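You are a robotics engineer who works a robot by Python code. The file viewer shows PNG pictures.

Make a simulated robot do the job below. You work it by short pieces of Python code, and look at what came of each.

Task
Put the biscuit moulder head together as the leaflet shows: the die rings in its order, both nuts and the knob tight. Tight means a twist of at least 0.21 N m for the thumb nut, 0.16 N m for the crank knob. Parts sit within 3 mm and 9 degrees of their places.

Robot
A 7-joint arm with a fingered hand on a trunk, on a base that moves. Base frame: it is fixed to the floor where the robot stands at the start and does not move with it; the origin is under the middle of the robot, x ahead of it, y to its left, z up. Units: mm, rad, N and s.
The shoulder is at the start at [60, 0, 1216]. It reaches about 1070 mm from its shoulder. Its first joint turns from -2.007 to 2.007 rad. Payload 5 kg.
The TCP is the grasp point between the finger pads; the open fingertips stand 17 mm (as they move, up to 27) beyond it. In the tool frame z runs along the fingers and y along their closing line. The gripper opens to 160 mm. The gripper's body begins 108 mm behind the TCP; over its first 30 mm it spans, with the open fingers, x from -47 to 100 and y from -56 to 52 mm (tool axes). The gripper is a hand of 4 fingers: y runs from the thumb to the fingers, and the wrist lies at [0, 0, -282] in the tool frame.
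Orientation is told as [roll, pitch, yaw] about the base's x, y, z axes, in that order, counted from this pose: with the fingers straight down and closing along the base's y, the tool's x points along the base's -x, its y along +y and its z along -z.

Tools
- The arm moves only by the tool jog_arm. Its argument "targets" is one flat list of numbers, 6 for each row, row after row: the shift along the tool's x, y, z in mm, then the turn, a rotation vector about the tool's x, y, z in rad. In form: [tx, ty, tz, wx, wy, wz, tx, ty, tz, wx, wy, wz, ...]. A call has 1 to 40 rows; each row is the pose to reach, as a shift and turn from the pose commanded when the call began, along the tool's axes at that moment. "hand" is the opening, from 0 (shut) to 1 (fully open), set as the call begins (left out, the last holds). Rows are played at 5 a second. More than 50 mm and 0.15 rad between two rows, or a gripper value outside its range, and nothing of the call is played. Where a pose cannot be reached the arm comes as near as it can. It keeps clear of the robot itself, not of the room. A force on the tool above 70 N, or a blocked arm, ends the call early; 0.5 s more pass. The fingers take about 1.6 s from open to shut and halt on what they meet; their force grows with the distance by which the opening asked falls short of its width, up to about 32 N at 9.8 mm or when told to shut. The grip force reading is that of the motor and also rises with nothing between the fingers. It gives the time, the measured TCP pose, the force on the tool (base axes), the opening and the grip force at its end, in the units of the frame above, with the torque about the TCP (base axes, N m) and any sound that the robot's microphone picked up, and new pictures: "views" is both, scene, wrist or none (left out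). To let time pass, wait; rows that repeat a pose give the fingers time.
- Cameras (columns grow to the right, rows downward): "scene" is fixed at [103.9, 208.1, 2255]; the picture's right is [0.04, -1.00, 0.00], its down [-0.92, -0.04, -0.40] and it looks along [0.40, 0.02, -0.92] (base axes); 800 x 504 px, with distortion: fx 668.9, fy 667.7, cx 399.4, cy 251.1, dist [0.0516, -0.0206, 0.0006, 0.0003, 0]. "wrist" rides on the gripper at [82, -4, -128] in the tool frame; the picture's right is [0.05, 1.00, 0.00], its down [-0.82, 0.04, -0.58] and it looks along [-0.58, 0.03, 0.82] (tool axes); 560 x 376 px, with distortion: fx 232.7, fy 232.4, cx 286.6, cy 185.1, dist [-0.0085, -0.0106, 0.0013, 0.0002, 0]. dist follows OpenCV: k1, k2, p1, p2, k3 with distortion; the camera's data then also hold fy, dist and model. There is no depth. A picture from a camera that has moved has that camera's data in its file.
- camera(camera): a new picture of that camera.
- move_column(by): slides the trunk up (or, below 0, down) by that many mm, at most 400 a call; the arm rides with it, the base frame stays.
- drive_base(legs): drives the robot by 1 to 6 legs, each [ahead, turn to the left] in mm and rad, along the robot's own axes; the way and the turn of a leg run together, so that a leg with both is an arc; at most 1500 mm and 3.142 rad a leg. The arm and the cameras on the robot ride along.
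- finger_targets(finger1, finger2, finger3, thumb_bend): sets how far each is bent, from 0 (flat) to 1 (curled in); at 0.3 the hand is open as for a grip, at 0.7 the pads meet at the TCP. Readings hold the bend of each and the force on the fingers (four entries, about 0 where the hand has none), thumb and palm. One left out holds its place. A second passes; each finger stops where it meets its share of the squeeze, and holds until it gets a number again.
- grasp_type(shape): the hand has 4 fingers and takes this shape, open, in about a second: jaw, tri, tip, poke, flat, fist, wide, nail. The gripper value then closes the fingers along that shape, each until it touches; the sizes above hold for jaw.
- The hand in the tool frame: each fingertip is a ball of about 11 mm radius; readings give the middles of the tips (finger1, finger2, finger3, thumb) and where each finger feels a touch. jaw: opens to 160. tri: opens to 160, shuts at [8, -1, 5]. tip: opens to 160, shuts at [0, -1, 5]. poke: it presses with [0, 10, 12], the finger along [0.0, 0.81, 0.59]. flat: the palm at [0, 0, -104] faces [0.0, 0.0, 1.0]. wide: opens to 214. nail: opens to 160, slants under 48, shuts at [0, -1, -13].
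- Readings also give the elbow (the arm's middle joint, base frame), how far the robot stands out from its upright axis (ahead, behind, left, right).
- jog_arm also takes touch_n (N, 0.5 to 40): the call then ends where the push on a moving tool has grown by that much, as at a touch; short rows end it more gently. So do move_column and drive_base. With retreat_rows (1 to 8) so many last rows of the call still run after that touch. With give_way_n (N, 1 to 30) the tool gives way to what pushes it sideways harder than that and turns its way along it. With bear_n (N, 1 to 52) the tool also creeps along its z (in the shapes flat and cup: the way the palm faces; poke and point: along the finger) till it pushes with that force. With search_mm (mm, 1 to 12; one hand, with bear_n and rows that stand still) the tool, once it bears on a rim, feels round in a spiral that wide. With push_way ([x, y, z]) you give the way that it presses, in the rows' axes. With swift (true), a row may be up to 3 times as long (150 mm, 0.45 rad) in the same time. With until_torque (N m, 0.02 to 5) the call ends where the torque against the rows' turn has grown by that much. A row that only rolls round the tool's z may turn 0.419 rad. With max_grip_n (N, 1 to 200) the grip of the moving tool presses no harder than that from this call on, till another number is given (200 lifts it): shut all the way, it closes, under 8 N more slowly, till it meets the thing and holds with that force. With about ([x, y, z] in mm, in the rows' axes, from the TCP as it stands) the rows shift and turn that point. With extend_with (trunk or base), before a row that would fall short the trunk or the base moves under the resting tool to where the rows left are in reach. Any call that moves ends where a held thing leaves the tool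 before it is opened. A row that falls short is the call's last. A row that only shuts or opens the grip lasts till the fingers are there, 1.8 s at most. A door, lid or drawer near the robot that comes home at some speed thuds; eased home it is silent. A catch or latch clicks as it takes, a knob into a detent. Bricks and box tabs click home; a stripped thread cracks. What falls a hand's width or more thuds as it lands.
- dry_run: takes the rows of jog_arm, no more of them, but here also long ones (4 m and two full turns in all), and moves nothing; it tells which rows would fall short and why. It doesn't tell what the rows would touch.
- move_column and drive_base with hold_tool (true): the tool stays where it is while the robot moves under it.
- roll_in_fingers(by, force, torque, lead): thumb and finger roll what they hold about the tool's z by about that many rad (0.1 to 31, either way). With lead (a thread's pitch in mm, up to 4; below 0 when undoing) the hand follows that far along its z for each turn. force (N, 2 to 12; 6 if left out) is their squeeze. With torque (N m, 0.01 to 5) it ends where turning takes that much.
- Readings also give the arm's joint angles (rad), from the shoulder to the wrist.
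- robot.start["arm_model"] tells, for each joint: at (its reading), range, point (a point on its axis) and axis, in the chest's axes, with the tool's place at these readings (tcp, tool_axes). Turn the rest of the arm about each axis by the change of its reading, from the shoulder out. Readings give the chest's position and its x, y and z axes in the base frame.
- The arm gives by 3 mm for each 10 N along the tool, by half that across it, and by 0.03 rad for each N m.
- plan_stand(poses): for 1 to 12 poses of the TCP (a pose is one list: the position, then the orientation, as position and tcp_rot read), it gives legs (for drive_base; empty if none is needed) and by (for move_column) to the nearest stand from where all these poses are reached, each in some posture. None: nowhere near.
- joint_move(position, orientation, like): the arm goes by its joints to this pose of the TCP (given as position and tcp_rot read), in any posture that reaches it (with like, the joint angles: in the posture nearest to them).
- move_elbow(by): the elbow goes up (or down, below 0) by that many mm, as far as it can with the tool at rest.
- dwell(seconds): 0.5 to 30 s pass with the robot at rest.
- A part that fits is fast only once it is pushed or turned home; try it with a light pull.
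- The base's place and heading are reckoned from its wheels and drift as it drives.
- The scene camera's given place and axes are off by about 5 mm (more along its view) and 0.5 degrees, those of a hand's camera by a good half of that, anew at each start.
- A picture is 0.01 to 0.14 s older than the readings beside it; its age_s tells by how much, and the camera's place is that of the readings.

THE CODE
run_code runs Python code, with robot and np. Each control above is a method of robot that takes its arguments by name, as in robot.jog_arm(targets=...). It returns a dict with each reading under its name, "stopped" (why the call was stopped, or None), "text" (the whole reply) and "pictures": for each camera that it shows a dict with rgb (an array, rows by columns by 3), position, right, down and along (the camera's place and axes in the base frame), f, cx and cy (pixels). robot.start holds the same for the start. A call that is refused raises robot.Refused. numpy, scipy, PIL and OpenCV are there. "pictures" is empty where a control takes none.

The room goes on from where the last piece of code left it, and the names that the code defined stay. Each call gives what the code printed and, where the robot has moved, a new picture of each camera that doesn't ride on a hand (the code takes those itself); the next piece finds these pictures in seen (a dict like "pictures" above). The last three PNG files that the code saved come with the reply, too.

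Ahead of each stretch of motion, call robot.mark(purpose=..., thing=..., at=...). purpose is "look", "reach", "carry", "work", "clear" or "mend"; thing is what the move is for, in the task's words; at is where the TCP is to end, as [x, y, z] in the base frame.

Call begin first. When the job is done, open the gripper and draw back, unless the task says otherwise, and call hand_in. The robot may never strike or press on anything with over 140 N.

Request:
begin()

```text
The code runs in /workdir/runs/start0.
t: 0.0
position: [471.4, -275.3, 1093.2]
tcp_rot: [-0.001, -0.001, 0.0]
wrist_force: [0.0, 0.8, 0.3]
moment: [0.05, 0.01, -0.01]
gripper_width: 160.1
finger_force: 0.1
shape: jaw
bend: [0.3, 0.3, 0.3, 0.3]
finger forces: [0.0, 0.1, 0.0, 0.0, 0.0, 0.0]
fingertips: [[30.6, 90.2, 6.6], [0.4, 90.3, 8.1], [-29.9, 90.0, 6.9], [-0.5, -92.3, 3.7]]
joint angles: [0.567, 0.3, -0.028, 1.897, -0.288, 1.105, -2.471]
elbow: [188.3, -81.9, 1573.4]
trunk travel left (down, up): [-825.0, 165.0]
robot x, y, heading: [-0.6, -0.7, 0.0]
stands out: [537.0, 302.0, 345.0, 383.0]
chest position: [0.5, 0.1, 1216.5]
chest axes: [[1.0, 0.0, 0.0], [0.0, 1.0, 0.0], [0.0, 0.0, 1.0]]
at 0 s; pictures: scene
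```

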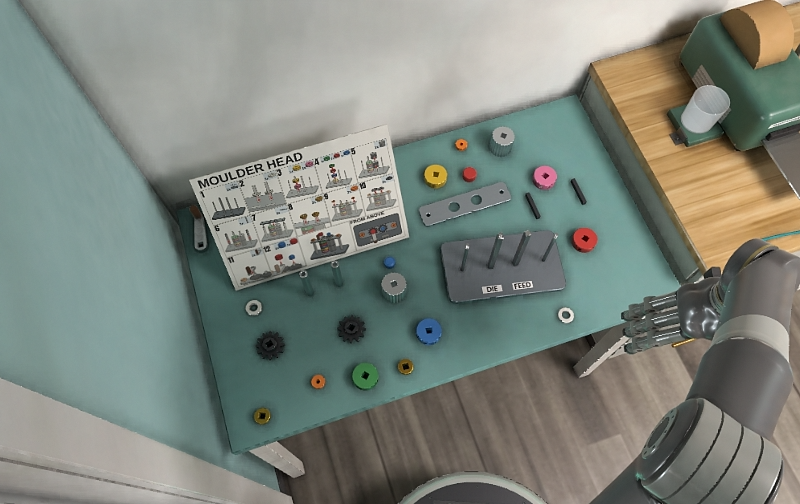

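```python
import cv2, json
from PIL import Image
print({k:v for k,v in robot.start.items() if k not in('pictures','text')})
p=robot.start['pictures']['scene']
print({k:v for k,v in p.items() if k!='rgb'})
r=robot.camera(camera='scene'); 
w=robot.camera(camera='wrist')
print(w.keys())
print({k:v for k,v in w['pictures']['wrist'].items() if k!='rgb'})
sc=p['rgb']
def crop(rgb,x0,y0,x1,y1,s,name):
    im=Image.fromarray(rgb[y0:y1,x0:x1]).resize((int((x1-x0)*s),int((y1-y0)*s)),Image.LANCZOS); im.save(name)
crop(sc,180,115,420,300,6,'a.png')
crop(sc,390,100,640,340,5,'b.png')
crop(w['pictures']['wrist']['rgb'],0,0,560,376,2,'c.png')
```

```text
{'stopped': None, 't': 0.0, 'position': [471.4, -275.3, 1093.2], 'tcp_rot': [-0.001, -0.001, 0.0], 'wrist_force': [0.0, 0.8, 0.3], 'moment': [0.05, 0.01, -0.01], 'gripper_width': 160.1, 'finger_force': 0.1, 'shape': 'jaw', 'bend': [0.3, 0.3, 0.3, 0.3], 'finger forces': [0.0, 0.1, 0.0, 0.0, 0.0, 0.0], 'fingertips': [[30.6, 90.2, 6.6], [0.4, 90.3, 8.1], [-29.9, 90.0, 6.9], [-0.5, -92.3, 3.7]], 'joint angles': [0.567, 0.3, -0.028, 1.897, -0.288, 1.105, -2.471], 'elbow': [188.3, -81.9, 1573.4], 'trunk travel left (down, up)': [-825.0, 165.0], 'robot x, y, heading': [-0.6, -0.7, 0.0], 'stands out': [537.0, 302.0, 345.0, 383.0], 'chest position': [0.5, 0.1, 1216.5], 'chest axes': [[1.0, 0.0, 0.0], [0.0, 1.0, 0.0], [0.0, 0.0, 1.0]], 'arm_model': {'at': [0.56776, 0.30072, -0.02793, 1.897, -0.28798, 1.10532, -2.47086], 'range': [[-1.95477, 1.95477], [-0.31416, 2.70526], [-2.56563, 2.56563], [0.03491, 2.56563], [-2.86234, 2.86234], [-2.86234, 2.86234], [-3.00197, 3.00197]], 'point': [[60.0, 0.0, -99.9], [60.0, 0.0, 0.1], [88.9, -18.5, 110.9], [187.8, -82.8, 357.9], [291.2, -153.2, 316.1], [469.9, -275.5, 159.3], [469.9, -275.5, 89.3]], 'axis':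 [[0.0, 0.0, -1.0], [0.5378, 0.8431, 0.0], [0.2497, -0.1593, 0.9551], [0.56, 0.8284, -0.0083], [0.6683, -0.4576, -0.5865], [0.6788, 0.5384, -0.4994], [0.0006, 0.0006, -1.0]], 'slides': [False, False, False, False, False, False, False], 'tcp': [470.1, -275.3, -122.4], 'tool_axes': [[-1.0, 0.0002, -0.0006], [0.0002, 1.0, 0.0006], [0.0006, 0.0006, -1.0]]}}
{'position': array([ 103.9,  208.1, 2255. ]), 'right': array([ 0.0442, -0.999 ,  0.    ]), 'down': array([-0.9161, -0.0405, -0.3988]), 'along': array([ 0.3984,  0.0176, -0.917 ]), 'f': 668.9, 'cx': 399.4, 'cy': 251.1, 'fy': 667.7, 'dist': array([ 0.0516, -0.0206,  0.0006,  0.0003,  0.    ]), 'model': 'radial', 'age_s': 0.044}
dict_keys(['stopped', 'text', 'taken', 'pictures'])
{'position': array([ 387.8, -279.9, 1220.9]), 'right': array([-5.170e-02,  9.987e-01,  8.000e-04]), 'down': array([0.8151, 0.0418, 0.5779]), 'along': array([ 0.5771,  0.0305, -0.8161]), 'f': 232.7, 'cx': 286.6, 'cy': 185.1, 'fy': 232.4, 'dist': array([-0.0085, -0.0106,  0.0013,  0.0002,  0.    ]), 'model': 'radial', 'age_s': 0.042}
at 0 s; pictures: a.png, b.png, c.png
```

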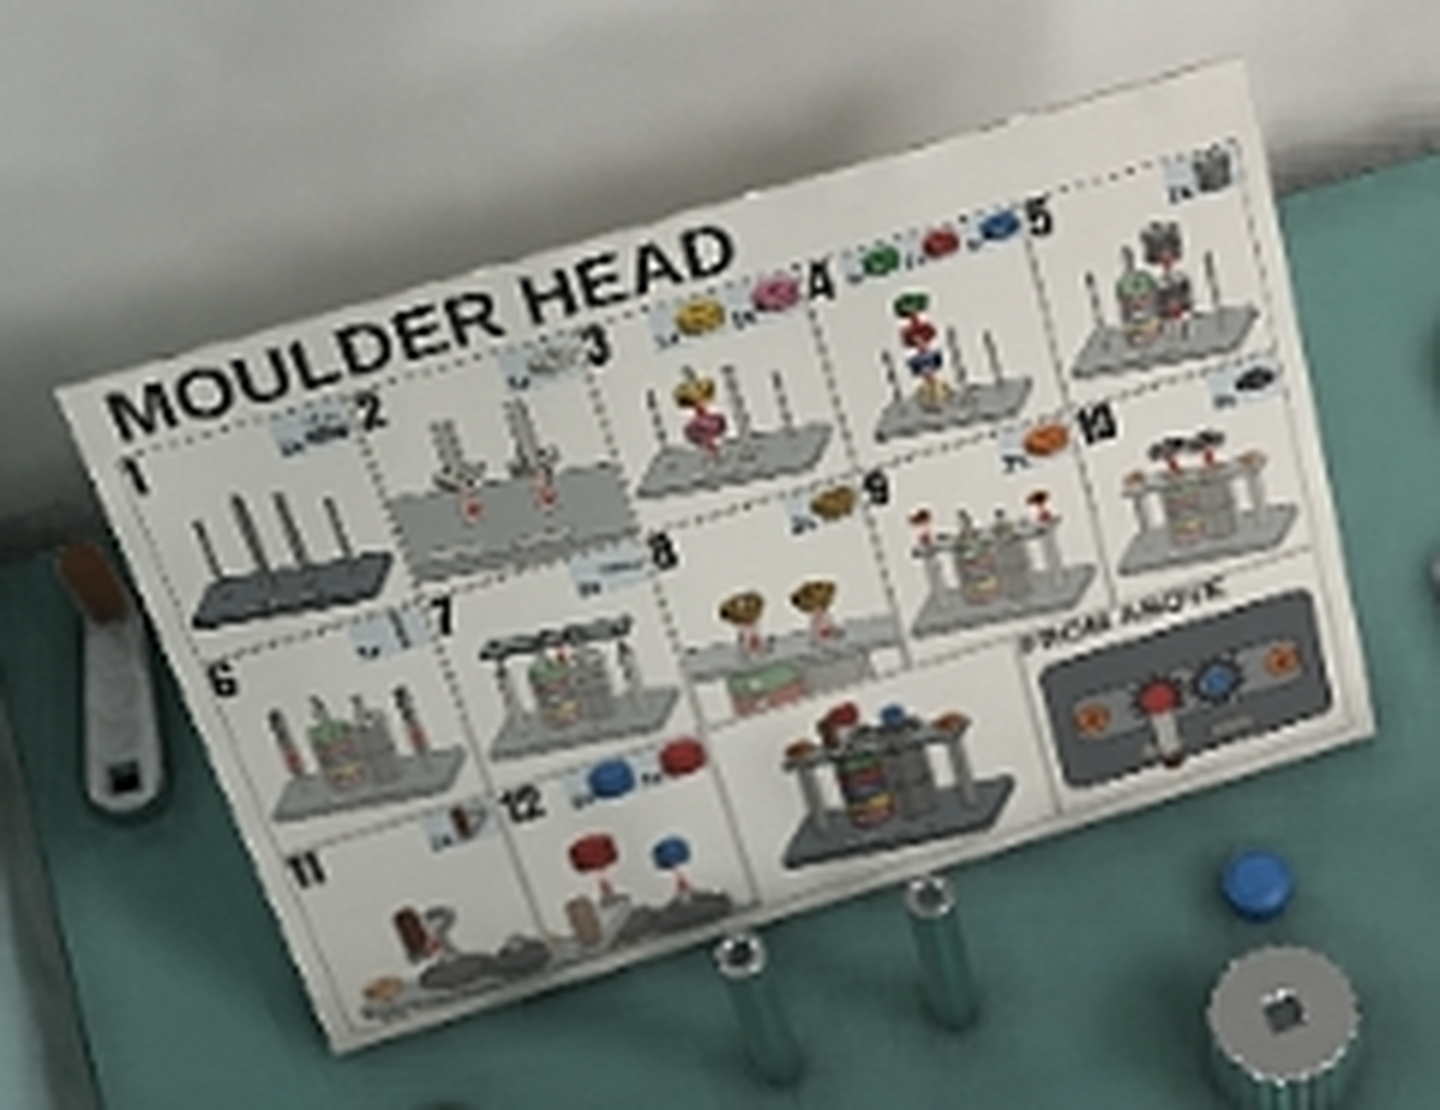

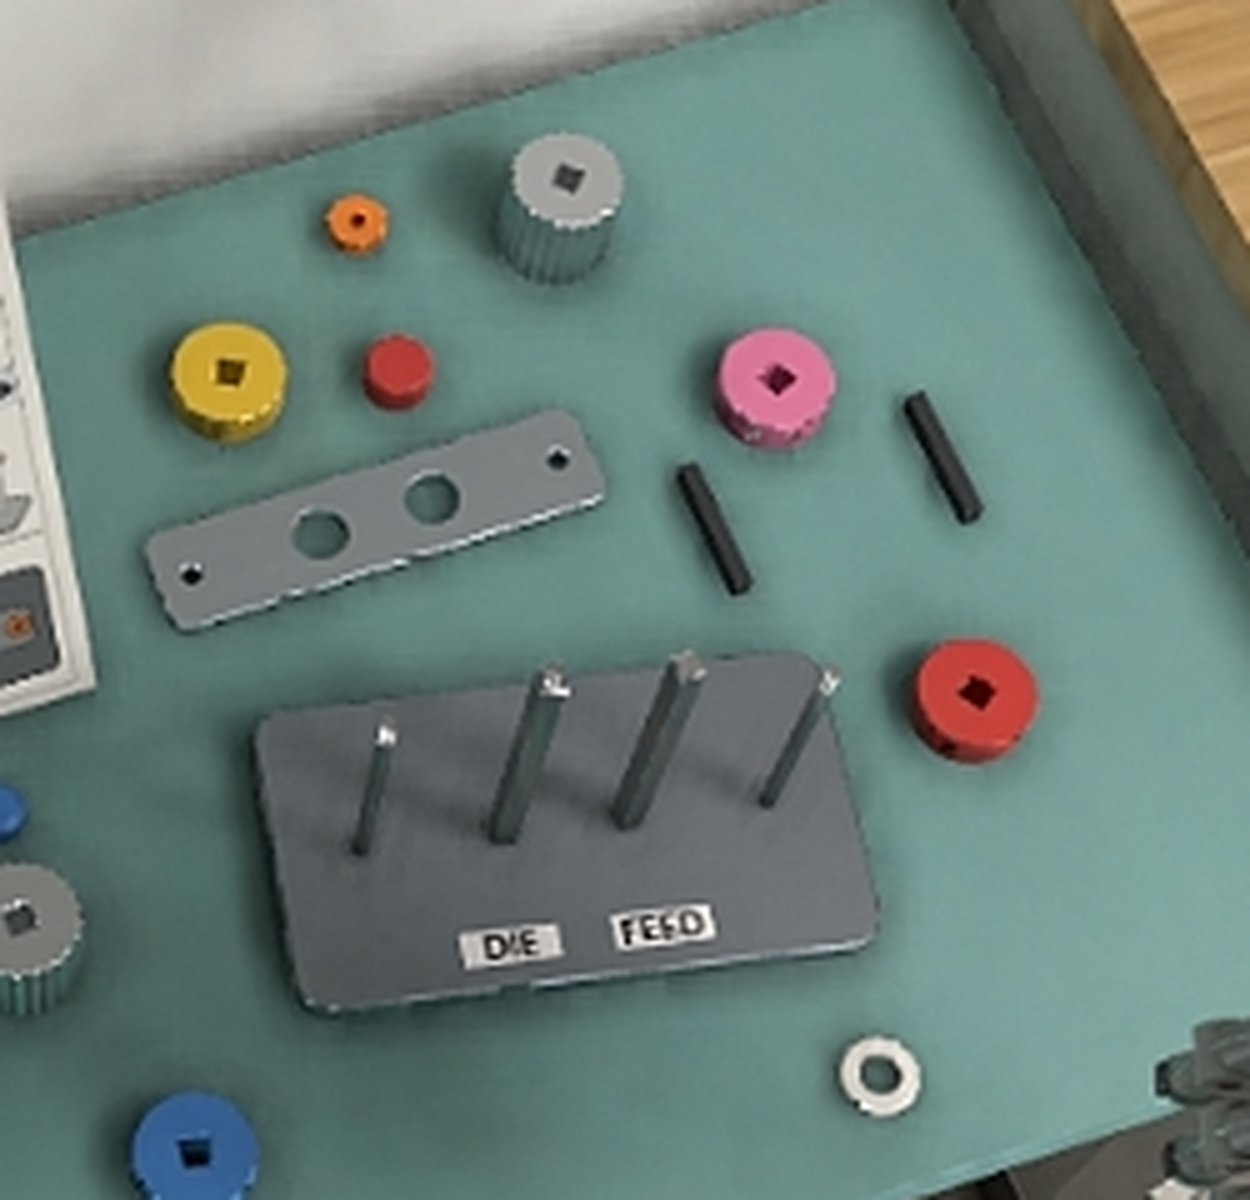

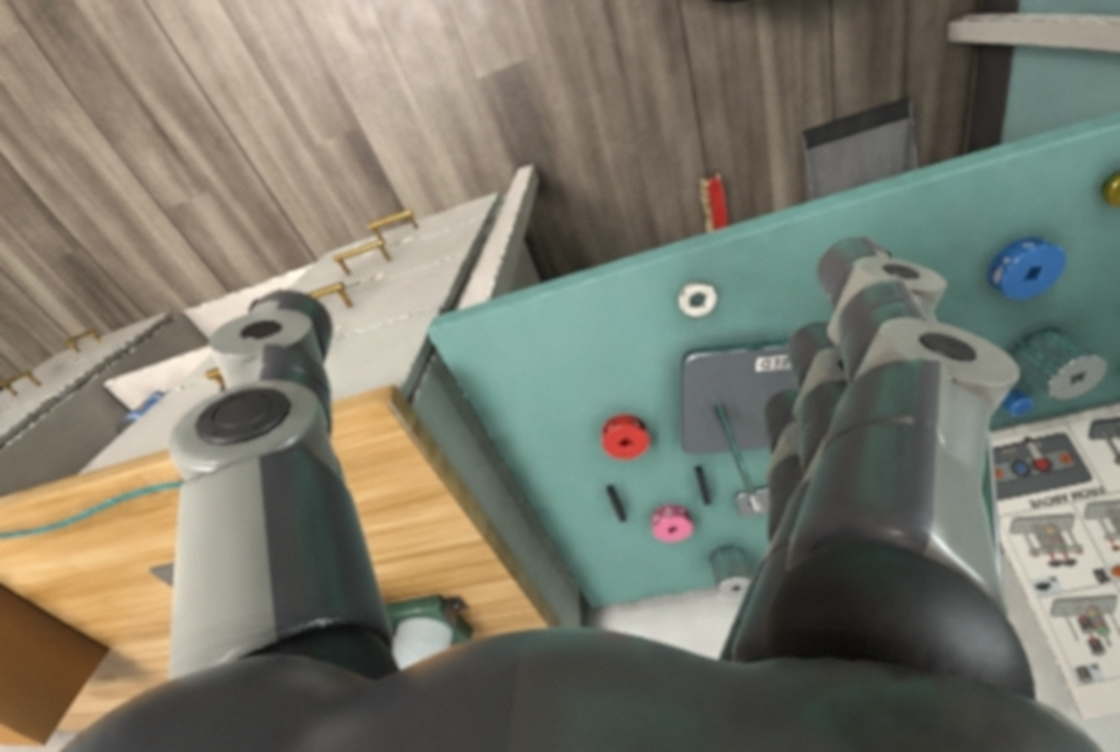

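```python
def avg(cam,n=8):
    ps=[robot.camera(camera=cam)['pictures'][cam] for i in range(n)]
    p=dict(ps[0]); a=np.mean([q['rgb'].astype(float) for q in ps],0)
    print(np.std([q['rgb'].astype(float) for q in ps],0).mean())
    p['rgb']=np.clip(a+.5,0,255).astype(np.uint8); return p
S0=avg('scene',10); W0=avg('wrist',4)
sc=S0['rgb']
crop(sc,180,190,460,440,5,'a.png')
# rectified leaflet
src=np.float32([[189.3,179.3],[387,125],[409.3,237.5],[235.8,290.5]])
dst=np.float32([[0,0],[1600,0],[1600,1000],[0,1000]])
H=cv2.getPerspectiveTransform(src,dst)
L=cv2.warpPerspective(sc,H,(1600,1000),flags=cv2.INTER_CUBIC)
Image.fromarray(L).save('b.png')
```

```text
0.733634390093252
3.9976353672579825
at 0 s; pictures: a.png, b.png
```

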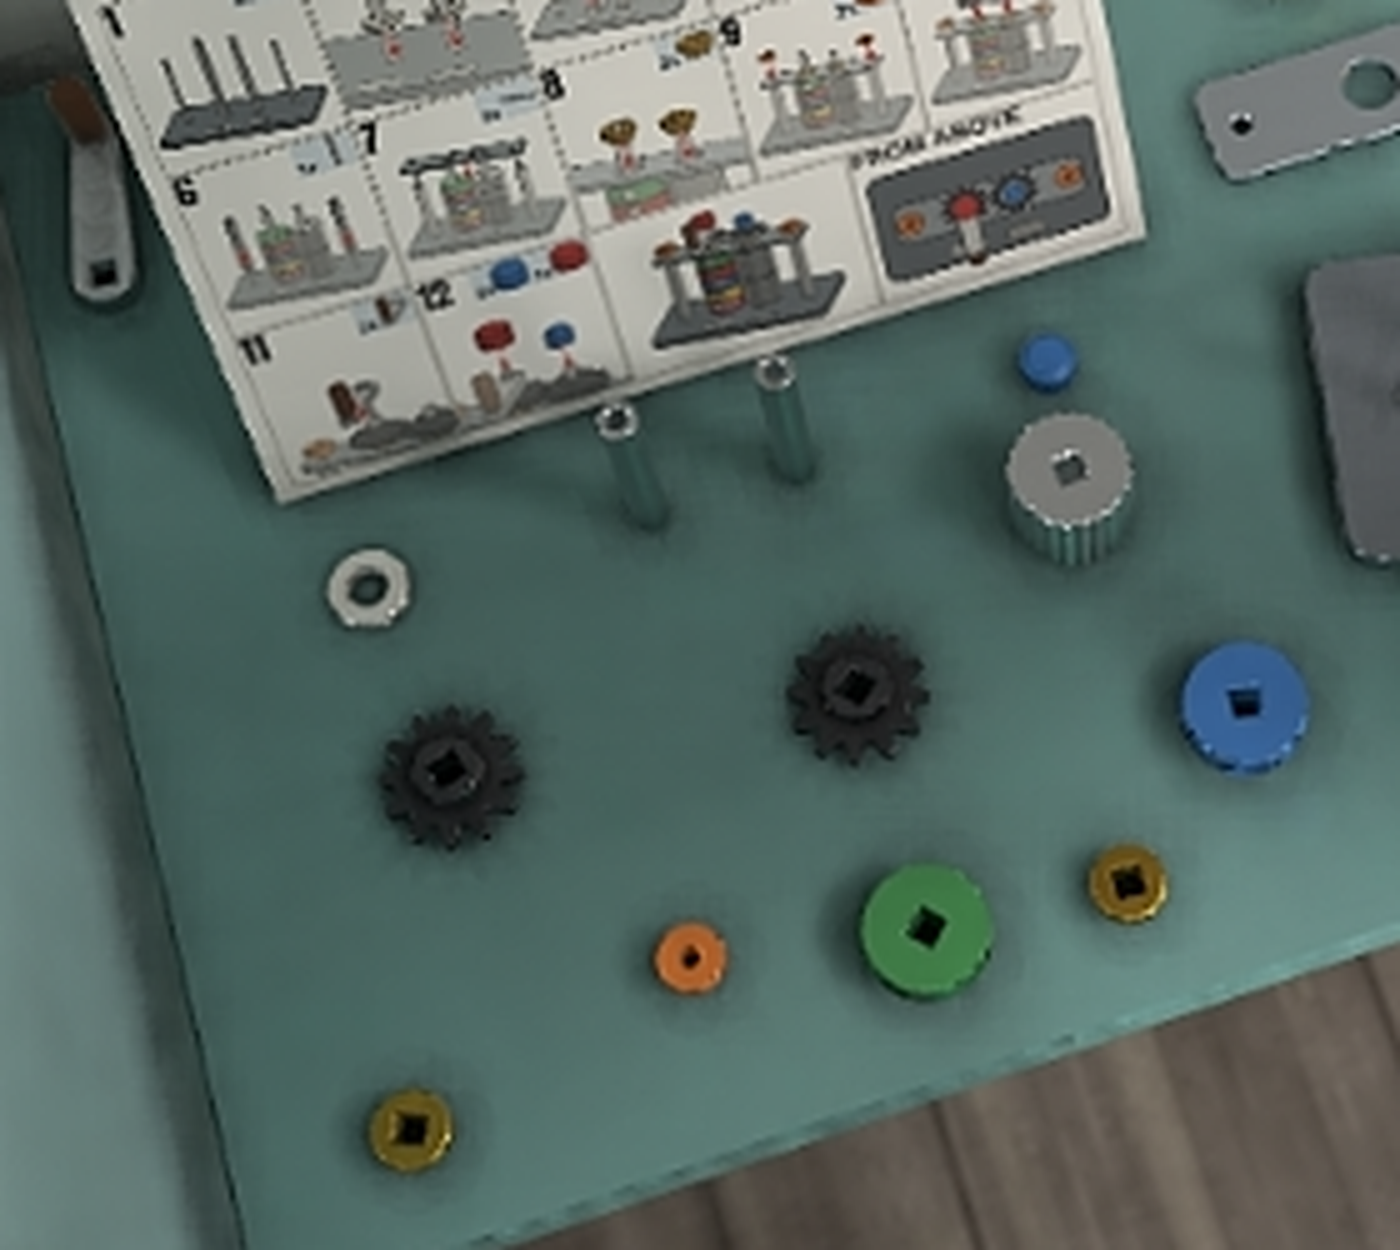

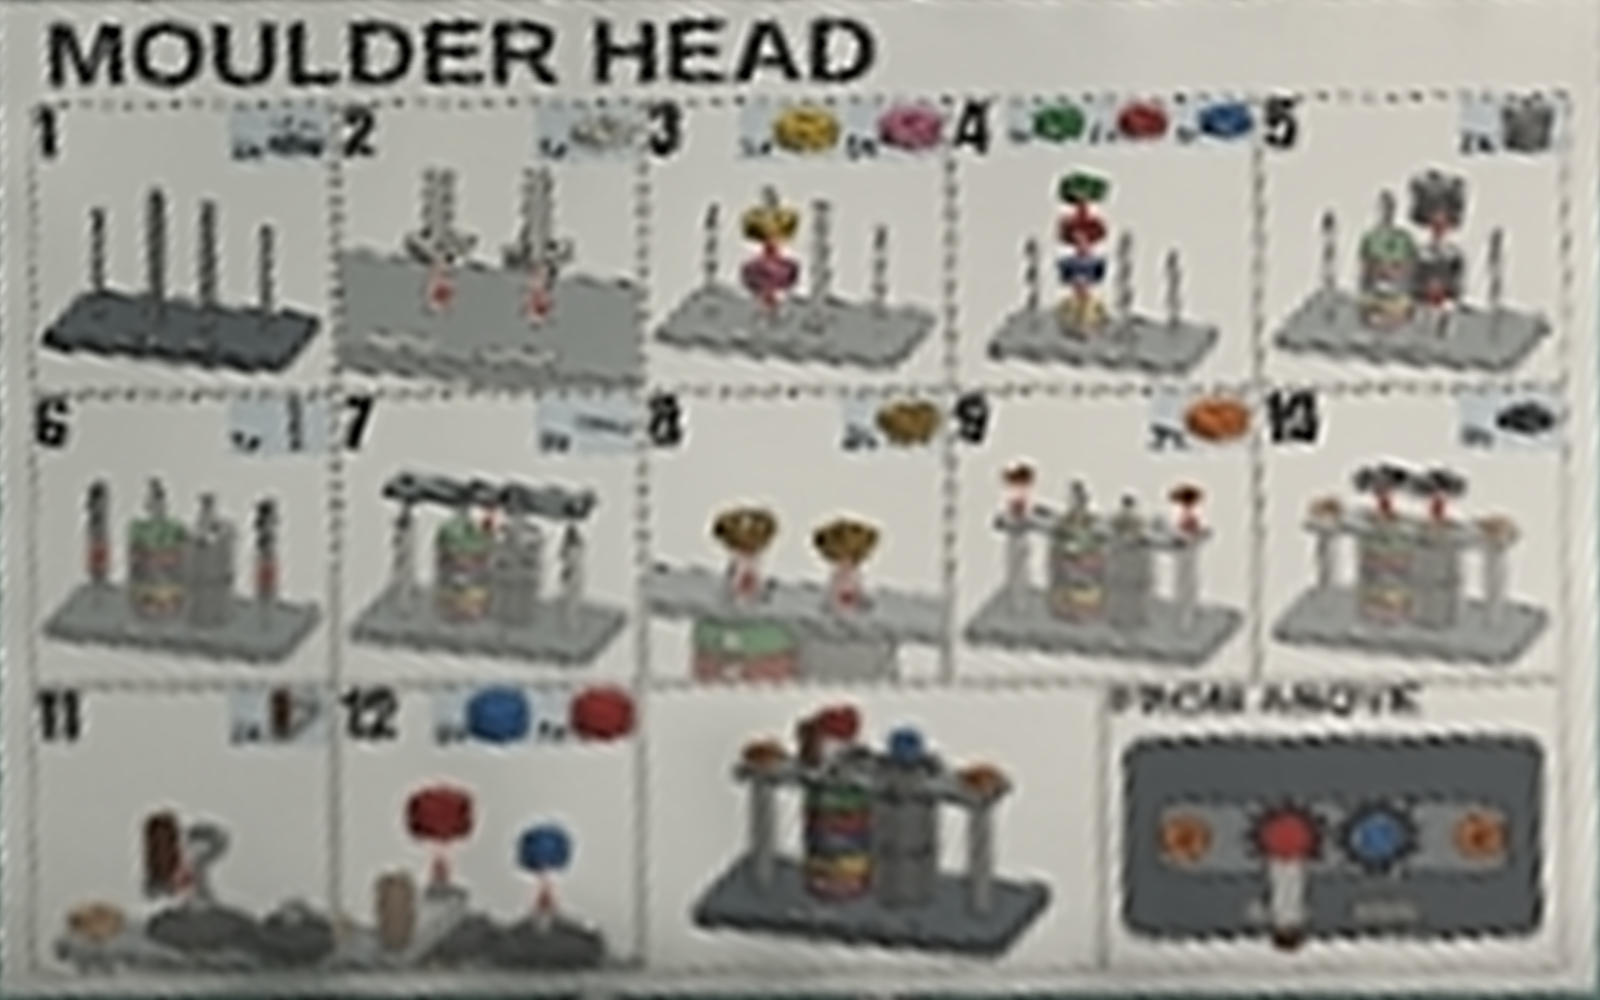

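```python
from scipy.spatial.transform import Rotation as Rot
from scipy.optimize import least_squares
np.set_printoptions(precision=2,suppress=True,linewidth=160)
def Kmat(p): return np.array([[p['f'],0,p['cx']],[0,p['fy'],p['cy']],[0,0,1.]])
def Rcam(p):
    R=np.array([p['right'],p['down'],p['along']],float).T
    u,_,v=np.linalg.svd(R); return u@v
def ray(p,uv):
    n=cv2.undistortPoints(np.array(uv,float).reshape(-1,1,2),Kmat(p),np.array(p['dist'],float)).reshape(-1,2)
    d=(Rcam(p)@np.c_[n,np.ones(len(n))].T).T
    d/=np.linalg.norm(d,axis=1)[:,None]
    return d[0] if np.ndim(uv)==1 else d
def proj(p,X):
    X=np.array(X,float); one=X.ndim==1
    Xc=(X.reshape(-1,3)-p['position'])@Rcam(p)
    x=Xc[:,0]/Xc[:,2]; y=Xc[:,1]/Xc[:,2]; k1,k2,p1,p2,k3=p['dist']; r2=x*x+y*y
    g=1+k1*r2+k2*r2*r2+k3*r2**3
    xd=x*g+2*p1*x*y+p2*(r2+2*x*x); yd=y*g+p1*(r2+2*y*y)+2*p2*x*y
    uv=np.c_[p['f']*xd+p['cx'],p['fy']*yd+p['cy']]
    return uv[0] if one else uv
def onz(p,uv,z):
    d=ray(p,uv); o=np.array(p['position'],float)
    if d.ndim==1: return o+d*(z-o[2])/d[2]
    return o+d*((z-o[2])/d[:,2])[:,None]
def tri(obs):
    A=np.zeros((3,3));b=np.zeros(3)
    for p,uv in obs:
        d=ray(p,uv);M=np.eye(3)-np.outer(d,d);A+=M;b+=M@p['position']
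    X=np.linalg.solve(A,b)
    return X,[proj(p,X)-uv for p,uv in obs]
def b2s(x,y): return np.array([390+(x+.5)/5-.5,100+(y+.5)/5-.5])
def a2s(x,y): return np.array([180+(x+.5)/5-.5,190+(y+.5)/5-.5])
def c2w(x,y): return np.array([(x+.5)/2-.5,(y+.5)/2-.5])
pairs={'washerR':(b2s(880,1074),c2w(698,300)),'red':(b2s(977,692),c2w(625,441)),'pink':(b2s(777,379),c2w(672,528)),'blue':(a2s(1244,703),c2w(1033,272)),'roll1':(a2s(1069,467),c2w(1077,377)),'roll2':(b2s(568,177),c2w(735,584)),'dowel':(b2s(943,457),c2w(616,502)),'corner':(np.array([685,281.]),c2w(432,322))}
for k,(a,b) in pairs.items(): print(k,*tri([(S0,a),(W0,b)]))
```

```text
washerR [ 592.34 -145.99  804.38] [array([-0.25,  0.89]), array([-0.36,  1.02])]
red [ 782.03 -198.85  810.81] [array([-0.92,  0.96]), array([-0.82,  0.97])]
pink [ 949.18 -112.    809.99] [array([-0.93,  0.86]), array([-0.73,  0.78])]
blue [538.35 162.74 815.82] [array([-0.05,  0.54]), array([-0.24,  0.63])]
roll1 [633.98 245.47 848.79] [array([-0.2 ,  0.87]), array([-0.45,  0.92])]
roll2 [1042.44   -5.76  838.73] [array([-1.28,  1.27]), array([-0.97,  1.08])]
dowel [ 918.   -194.86  792.84] [array([-1.18,  0.96]), array([-0.93,  0.89])]
corner [ 751.04 -487.57  617.4 ] [array([-6.17,  4.25]), array([-4.83,  3.92])]
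at 0 s; pictures: none, as the robot has not moved
```

```python
def ortho(p,z,xr,yr,res,name=None,grid=None,interp=cv2.INTER_CUBIC):
    xs=np.arange(xr[1],xr[0],-res); ys=np.arange(yr[1],yr[0],-res)
    Y,X=np.meshgrid(ys,xs)
    uv=proj(p,np.c_[X.ravel(),Y.ravel(),np.full(X.size,z)]).reshape(*X.shape,2).astype(np.float32)
    im=cv2.remap(p['rgb'],uv[...,0],uv[...,1],interp)
    if grid:
        for x in np.arange(np.ceil(xr[0]/grid)*grid,xr[1],grid):
            v=int(round((xr[1]-x)/res)); cv2.line(im,(0,v),(12,v),(255,255,0),1); cv2.putText(im,'%d'%x,(14,v+4),0,.4,(255,255,0),1)
            for y in np.arange(np.ceil(yr[0]/grid)*grid,yr[1],grid):
                u=int(round((yr[1]-y)/res)); cv2.circle(im,(u,v),1,(255,255,0),-1)
        for y in np.arange(np.ceil(yr[0]/grid)*grid,yr[1],grid):
            u=int(round((yr[1]-y)/res)); cv2.line(im,(u,0),(u,12),(255,255,0),1); cv2.putText(im,'%d'%y,(u-12,24),0,.4,(255,255,0),1)
    if name: Image.fromarray(im).save(name)
    return im
ortho(S0,797,(150,1250),(-600,850),1.0,'a.png',100)
for uv in [(232,452),(578,95),(177,208),(690,288)]: print(onz(S0,np.array(uv,float),797))
crop(sc,0,0,800,504,2,'b.png')
print(robot.start['text'])
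```

```text
[264.23 565.13 797.  ]
[1206.03 -213.01  797.  ]
[827.98 781.64 797.  ]
[ 674.44 -435.72  797.  ]
t: 0.0
position: [471.4, -275.3, 1093.2]
tcp_rot: [-0.001, -0.001, 0.0]
wrist_force: [0.0, 0.8, 0.3]
moment: [0.05, 0.01, -0.01]
gripper_width: 160.1
finger_force: 0.1
shape: jaw
bend: [0.3, 0.3, 0.3, 0.3]
finger forces: [0.0, 0.1, 0.0, 0.0, 0.0, 0.0]
fingertips: [[30.6, 90.2, 6.6], [0.4, 90.3, 8.1], [-29.9, 90.0, 6.9], [-0.5, -92.3, 3.7]]
joint angles: [0.567, 0.3, -0.028, 1.897, -0.288, 1.105, -2.471]
elbow: [188.3, -81.9, 1573.4]
trunk travel left (down, up): [-825.0, 165.0]
robot x, y, heading: [-0.6, -0.7, 0.0]
stands out: [537.0, 302.0, 345.0, 383.0]
chest position: [0.5, 0.1, 1216.5]
chest axes: [[1.0, 0.0, 0.0], [0.0, 1.0, 0.0], [0.0, 0.0, 1.0]]
at 0 s; pictures: a.png, b.png
```

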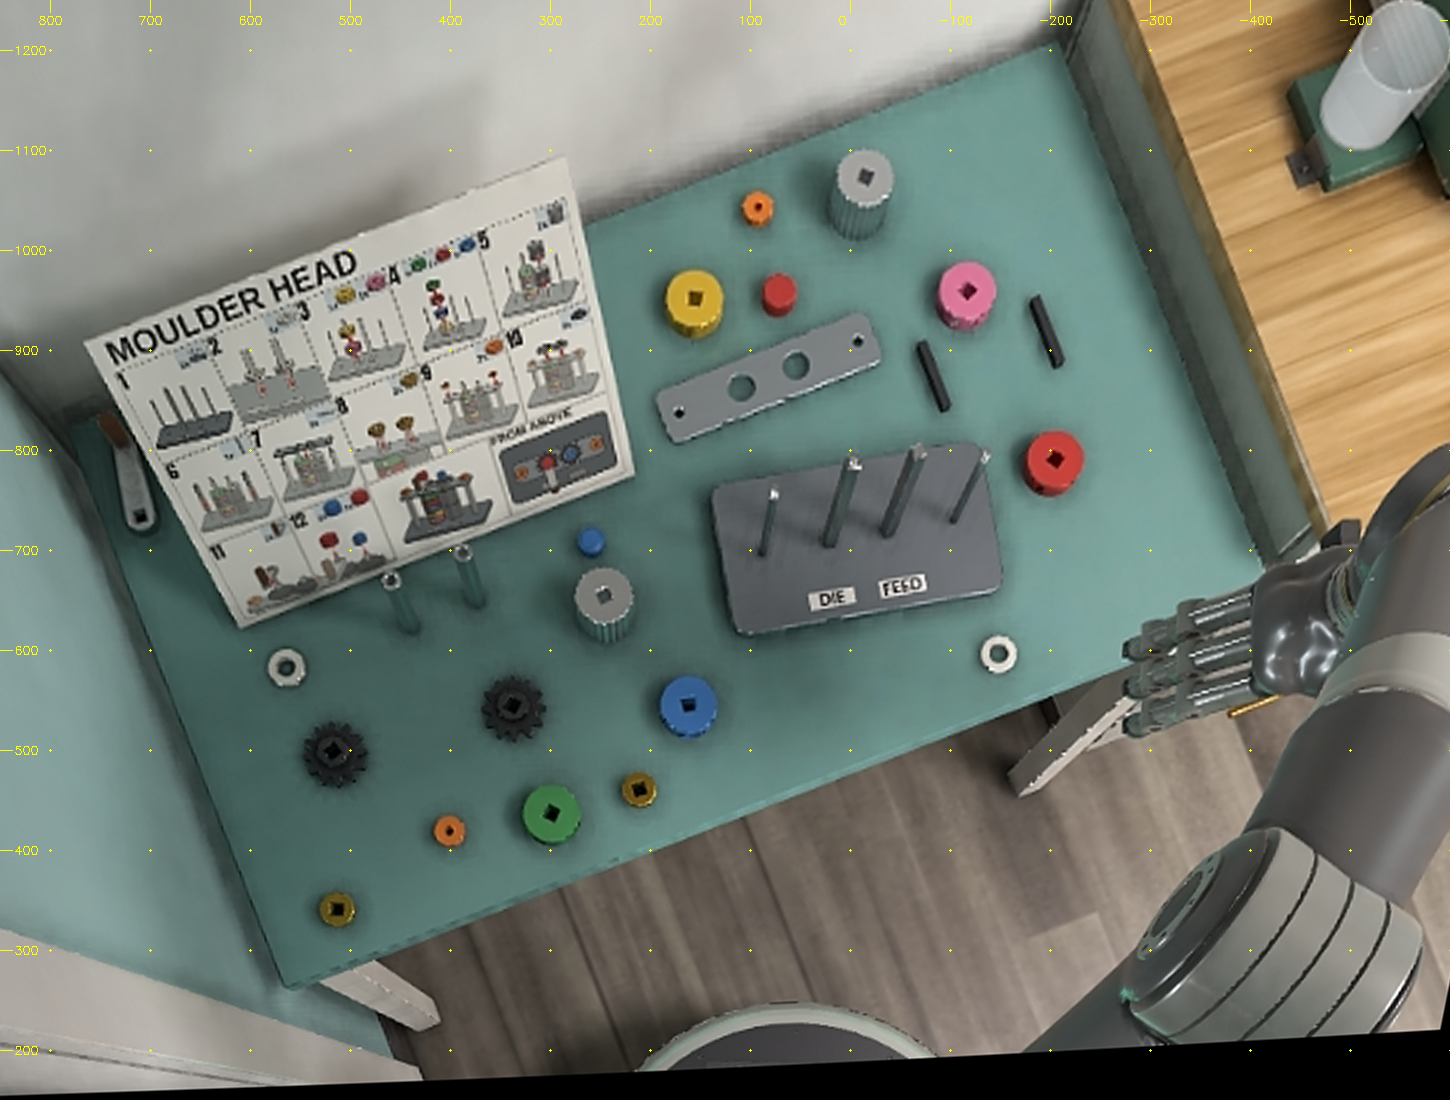

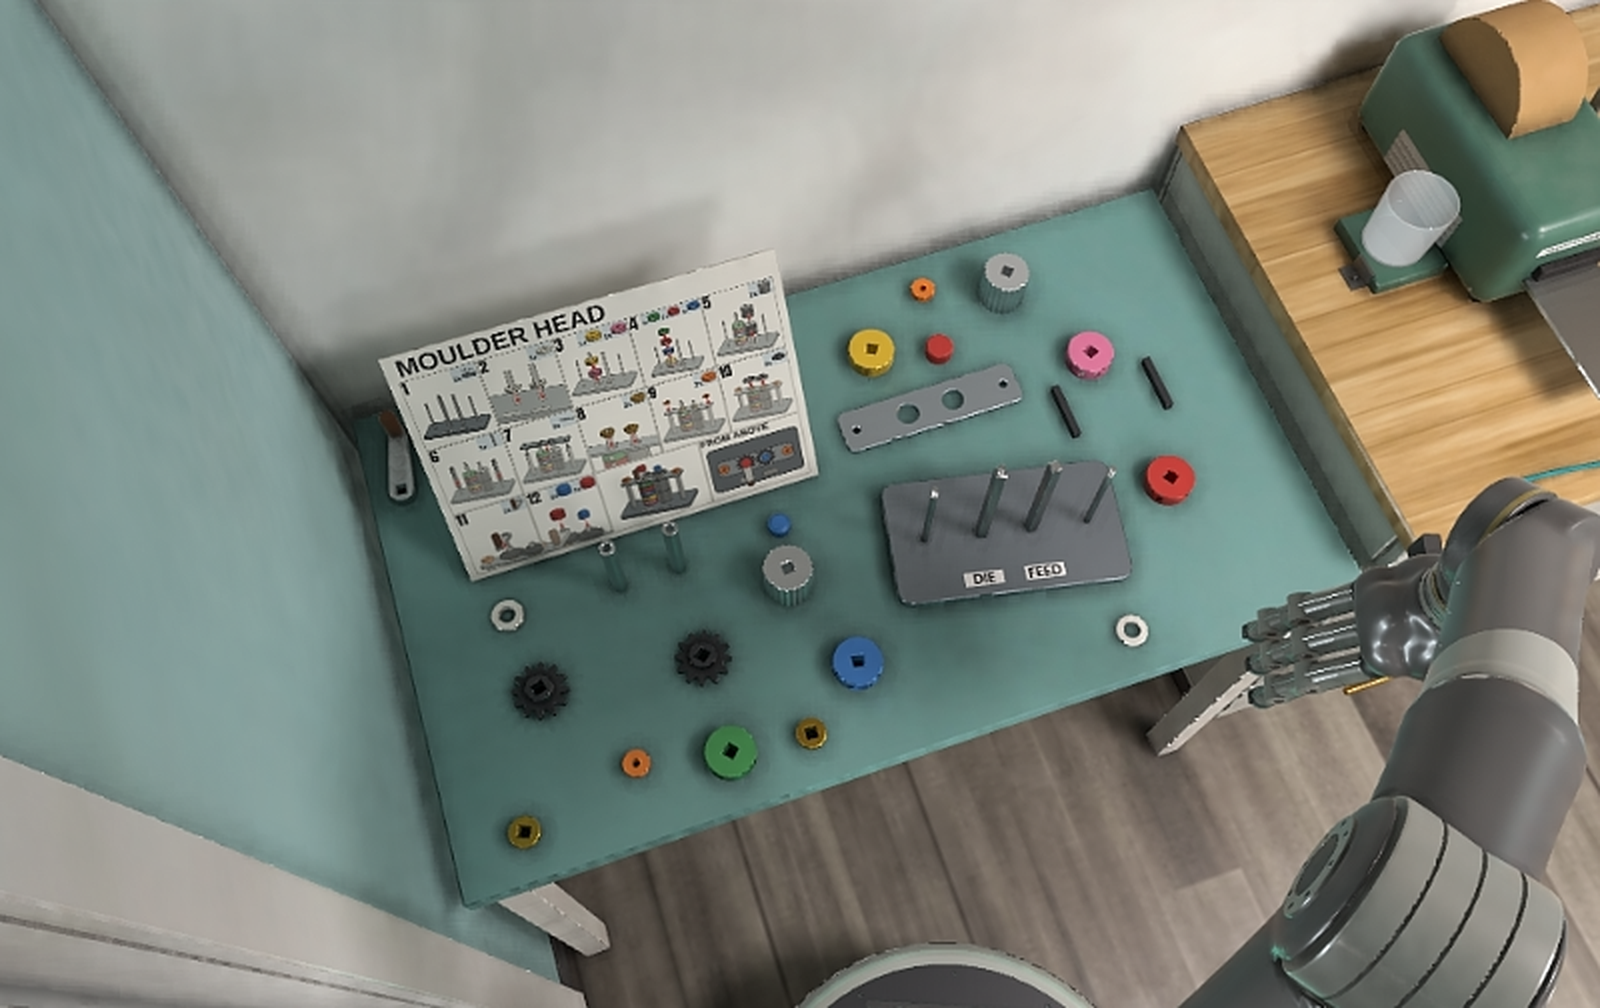

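```python
def vert(p,uvb,uvt,zb):
    B=onz(p,uvb,zb)
    f=lambda h: proj(p,[B[0],B[1],h[0]])-uvt
    s=least_squares(f,[zb+100]); return B,s.x[0]-zb,s.fun
for k,(a,b) in {'postL':((360,850),(387,728)),'die':((504,832),(555,675)),'feed':((627,820),(688,660)),'postR':((766,801),(830,676))}.items():
    print(k,*vert(S0,b2s(*a),b2s(*b),803))
for k,(a,b) in {'tubeL':((650,513),(616,420)),'tubeR':((797,467),(774,372)),'crankh':((92,128),(63,92))}.items():
    print(k,*vert(S0,a2s(*a),a2s(*b),795))
# things on floor
for uv in [(805,130),(910,100),(712,177),(740,0),(530,168),(955,30)]: print(uv,onz(W0,c2w(*uv),0))
poses=[]
for P in [(760,715,830),(340,512,830),(1042,-6,840),(1035,92,825),(949,-112,825),(782,-199,825),(592,-146,825),(703,20,1000)]:
    poses.append(list(P)+[0,0,-1.3])
r=robot.plan_stand(poses=poses); print(r)
r=robot.plan_stand(poses=poses[1:]); print(r)
crop(sc,170,190,250,270,12,'a.png')
crop(sc,245,300,385,400,10,'b.png')
crop(sc,440,220,580,310,10,'c.png')
```

```text
postL [693.98  88.65 803.  ] 140.2191523253722 [0.17 0.04]
die [706.1   21.41 803.  ] 174.51746817477715 [0.16 0.05]
feed [714.77 -36.13 803.  ] 174.57310837871955 [0.96 0.4 ]
postR [ 727.37 -101.35  803.  ] 139.70117984638375 [-0.03 -0.02]
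tubeL [625.19 439.3  795.  ] 117.4694792545057 [ 0.1  -0.04]
tubeR [650.88 373.18 795.  ] 116.59970110169161 [ 0.16 -0.04]
crankh [811.79 728.59 795.  ] 41.277316171456164 [ 0.96 -0.6 ]
(805, 130) [524.19 276.14   0.  ]
(910, 100) [445.82 499.67   0.  ]
(712, 177) [642.12  78.93   0.  ]
(740, 0) [290.24  61.2    0.  ]
(530, 168) [ 644.86 -373.41    0.  ]
(955, 30) [305.98 540.61   0.  ]
{'stopped': None, 'text': 'legs: [[0.0, 0.464], [335.4, 0.0], [0.0, -0.464]]\nby: -100.0', 'legs': [[0.0, 0.464], [335.4, 0.0], [0.0, -0.464]], 'by': -100.0, 'pictures': {}}
{'stopped': None, 'text': 'legs: [[0.0, 0.244], [309.2, 0.0], [0.0, -0.244]]\nby: 0.0', 'legs': [[0.0, 0.244], [309.2, 0.0], [0.0, -0.244]], 'by': 0.0, 'pictures': {}}
at 0 s; pictures: scene, a.png, b.png, c.png
```

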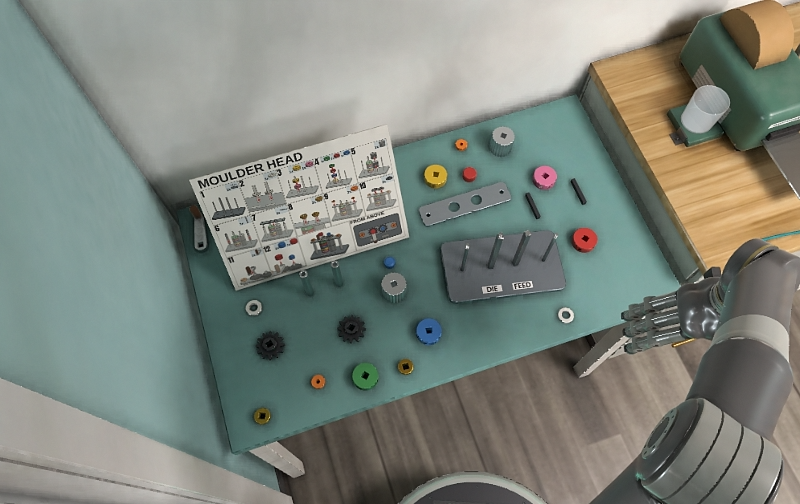

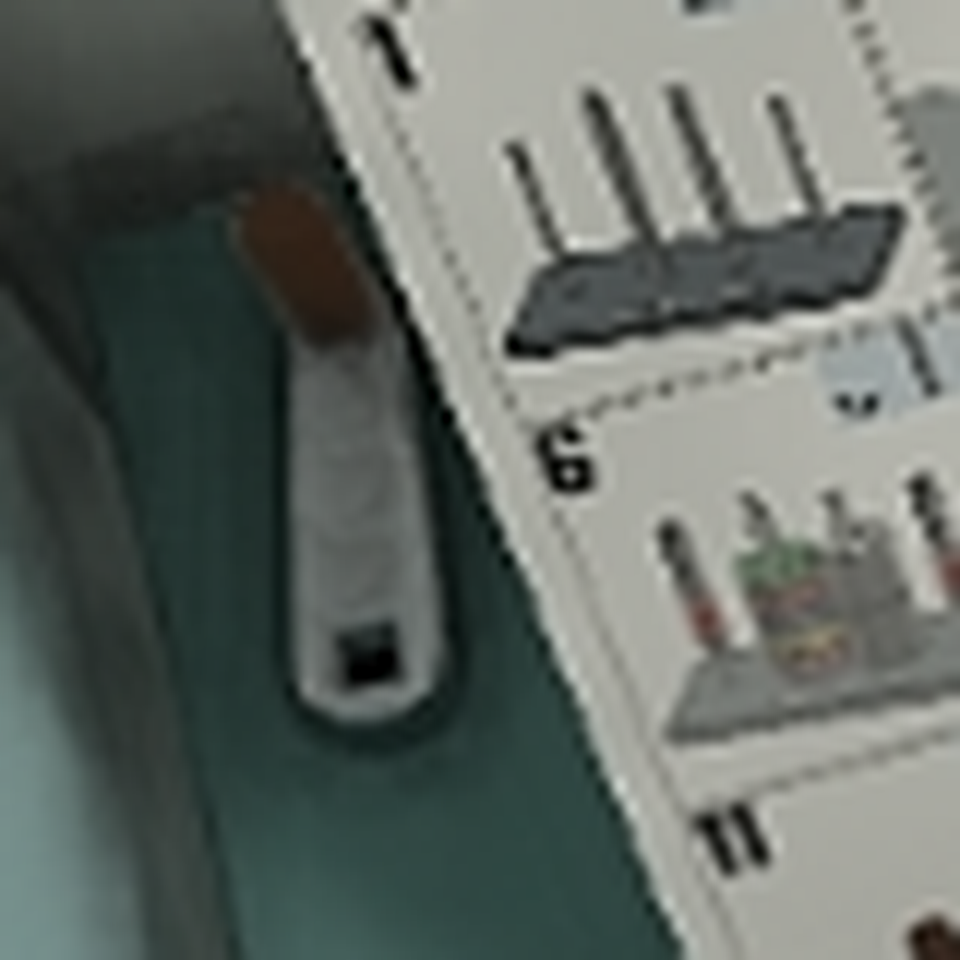

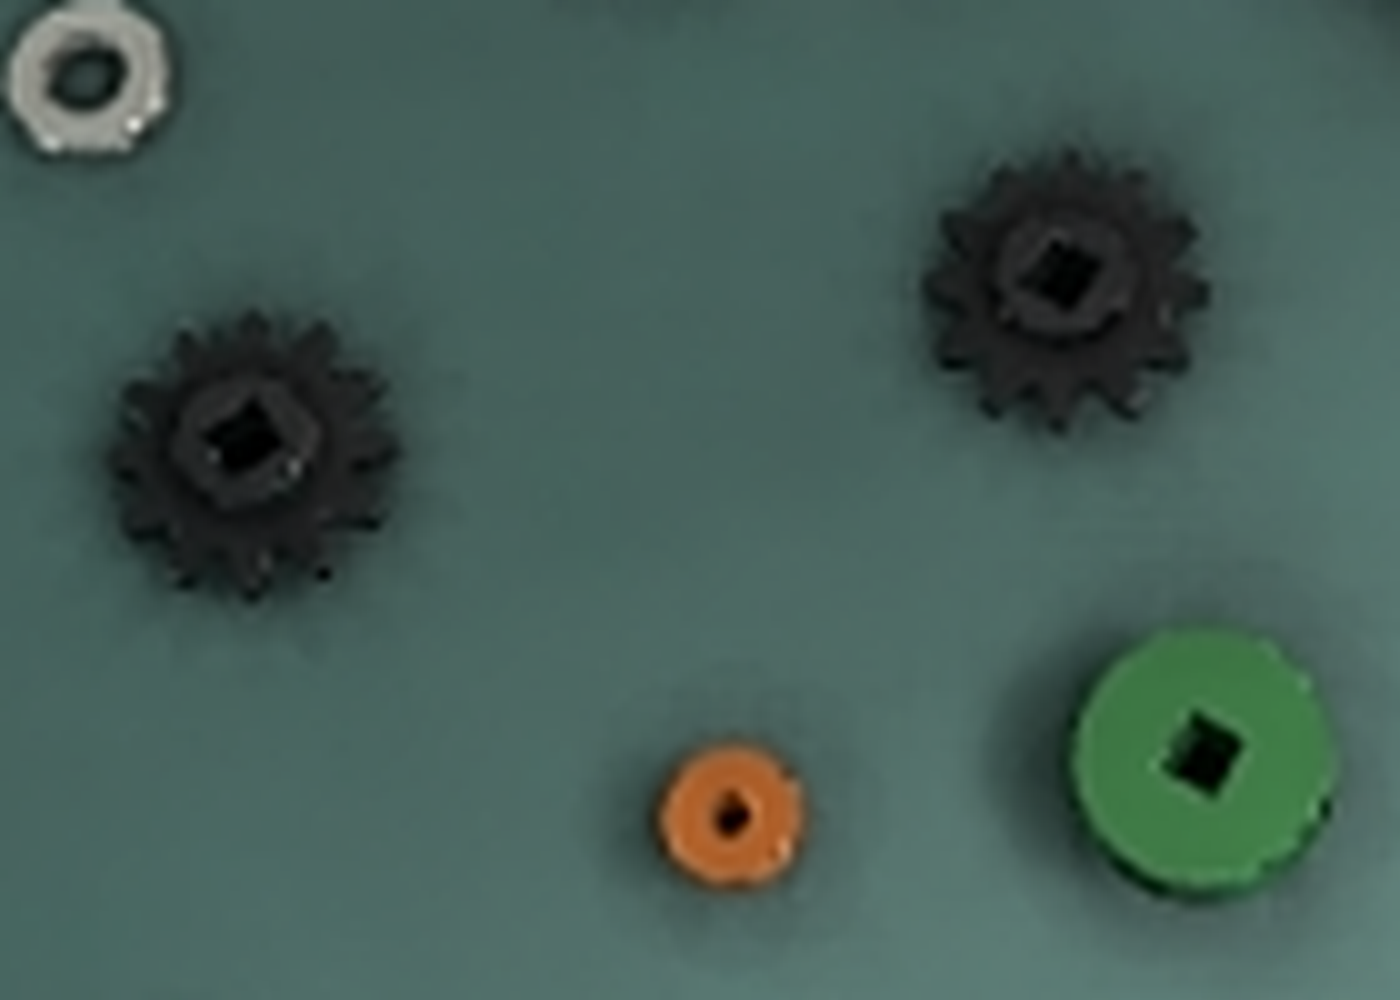

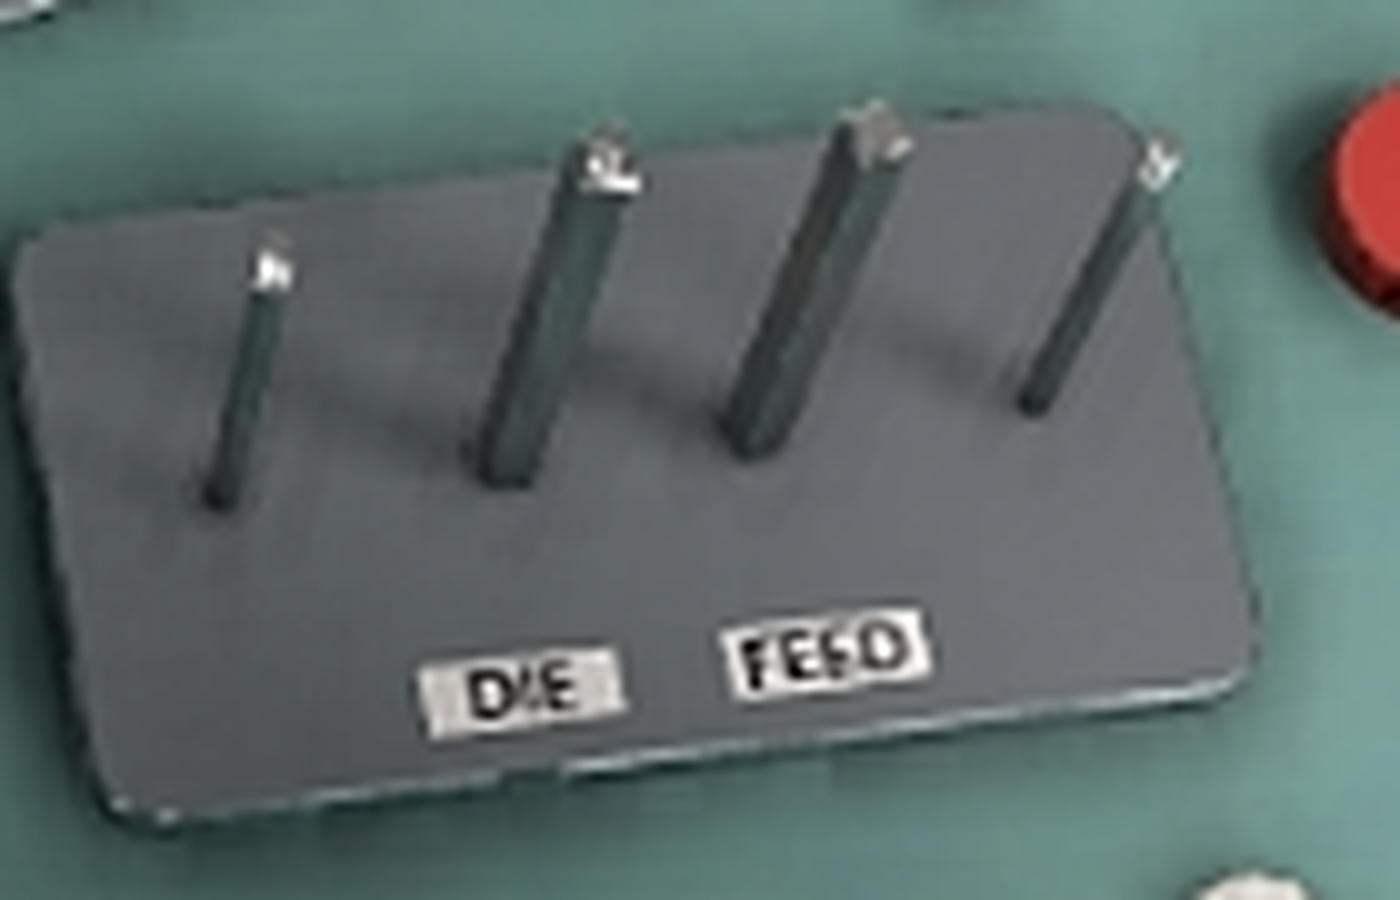

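```python
crop(sc,230,420,580,504,4,'a.png')
crop(W0['rgb'],300,0,560,130,5,'b.png')
n_t=np.array([1001,410.]);n_t/=np.linalg.norm(n_t); t_t=np.array([-n_t[1],n_t[0]])
def td(P): P=np.array(P)[:2]; return np.array([P@t_t,P@n_t-458])
def fromtd(t,d): return t_t*t+n_t*(d+458)
print(np.degrees(np.arctan2(n_t[1],n_t[0])))
rim=np.array([[404,500],[425,483],[445,475.5],[470,472],[495,475],[520,484],[543,500]],float)
for z in (100,200,300,400,500): print(z,np.linalg.norm(onz(S0,rim,z)[:,:2],axis=1))
parts0={'crank':(800,725,840),'bushL':(340,512,830),'roll2':(1042,-6,840),'nutR':(1035,92,825),'pink':(949,-112,825),'red':(782,-199,825),'wR':(592,-146,825),'die':(703,20,1000),'green':(437,300,825),'bushR':(460,211,825),'bushRup':(460,211,950)}
def teststand(t,d,head,names,yaw=-1.3):
    c=fromtd(t,-d); out={}
    for k in names:
        P=np.array(parts0[k],float); q=Rot.from_euler('z',-head).apply([P[0]-c[0],P[1]-c[1],P[2]])
        r=robot.plan_stand(poses=[list(q)+[0,0,yaw-head]]); out[k]=(r['legs'],r['by'])
    return c,out
for t,d in [(-10,220),(-60,240),(-120,280)]:
    print(t,d,teststand(t,d,0.39,parts0))
```

```text
22.273535695801076
100 [300.64 308.13 309.68 313.47 317.32 323.07 326.86]
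200 [296.73 302.54 302.51 303.95 305.2  308.07 309.08]
300 [292.88 297.09 295.57 294.75 293.47 293.49 291.69]
400 [289.09 291.79 288.87 285.9  282.18 279.39 274.77]
500 [285.36 286.65 282.44 277.45 271.39 265.85 258.41]
-10 220 (array([224.03,  80.95]), {'crank': ([[0.0, 0.785], [212.1, 0.0], [0.0, -0.785]], 0.0), 'bushL': ([], 0.0), 'roll2': ([[0.0, -0.464], [167.7, 0.0], [0.0, 0.464]], 0.0), 'nutR': ([[0.0, -0.464], [167.7, 0.0], [0.0, 0.464]], 0.0), 'pink': ([[0.0, -0.785], [106.1, 0.0], [0.0, 0.785]], 0.0), 'red': ([], 0.0), 'wR': ([], 0.0), 'die': ([], 0.0), 'green': ([], 100.0), 'bushR': ([[-75.0, 0.0]], 0.0), 'bushRup': ([], -200.0)})
-60 240 (array([224.48,  27.11]), {'crank': ([[0.0, 0.321], [237.2, 0.0], [0.0, -0.321]], 0.0), 'bushL': ([], 0.0), 'roll2': ([[0.0, -0.464], [167.7, 0.0], [0.0, 0.464]], 0.0), 'nutR': ([[150.0, 0.0]], 0.0), 'pink': ([[0.0, -0.785], [106.1, 0.0], [0.0, 0.785]], 0.0), 'red': ([], 0.0), 'wR': ([], 0.0), 'die': ([], 0.0), 'green': ([], 0.0), 'bushR': ([], 100.0), 'bushRup': ([[-75.0, 0.0]], 0.0)})
-120 280 (array([210.2 , -43.58]), {'crank': ([[0.0, 0.464], [335.4, 0.0], [0.0, -0.464]], 0.0), 'bushL': ([], 0.0), 'roll2': ([[0.0, -0.464], [167.7, 0.0], [0.0, 0.464]], 0.0), 'nutR': ([[0.0, -0.464], [167.7, 0.0], [0.0, 0.464]], 0.0), 'pink': ([[0.0, -0.785], [106.1, 0.0], [0.0, 0.785]], 0.0), 'red': ([], 0.0), 'wR': ([], 0.0), 'die': ([], 0.0), 'green': ([], 0.0), 'bushR': ([], 0.0), 'bushRup': ([], 0.0)})
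at 0 s; pictures: scene, a.png, b.png
```

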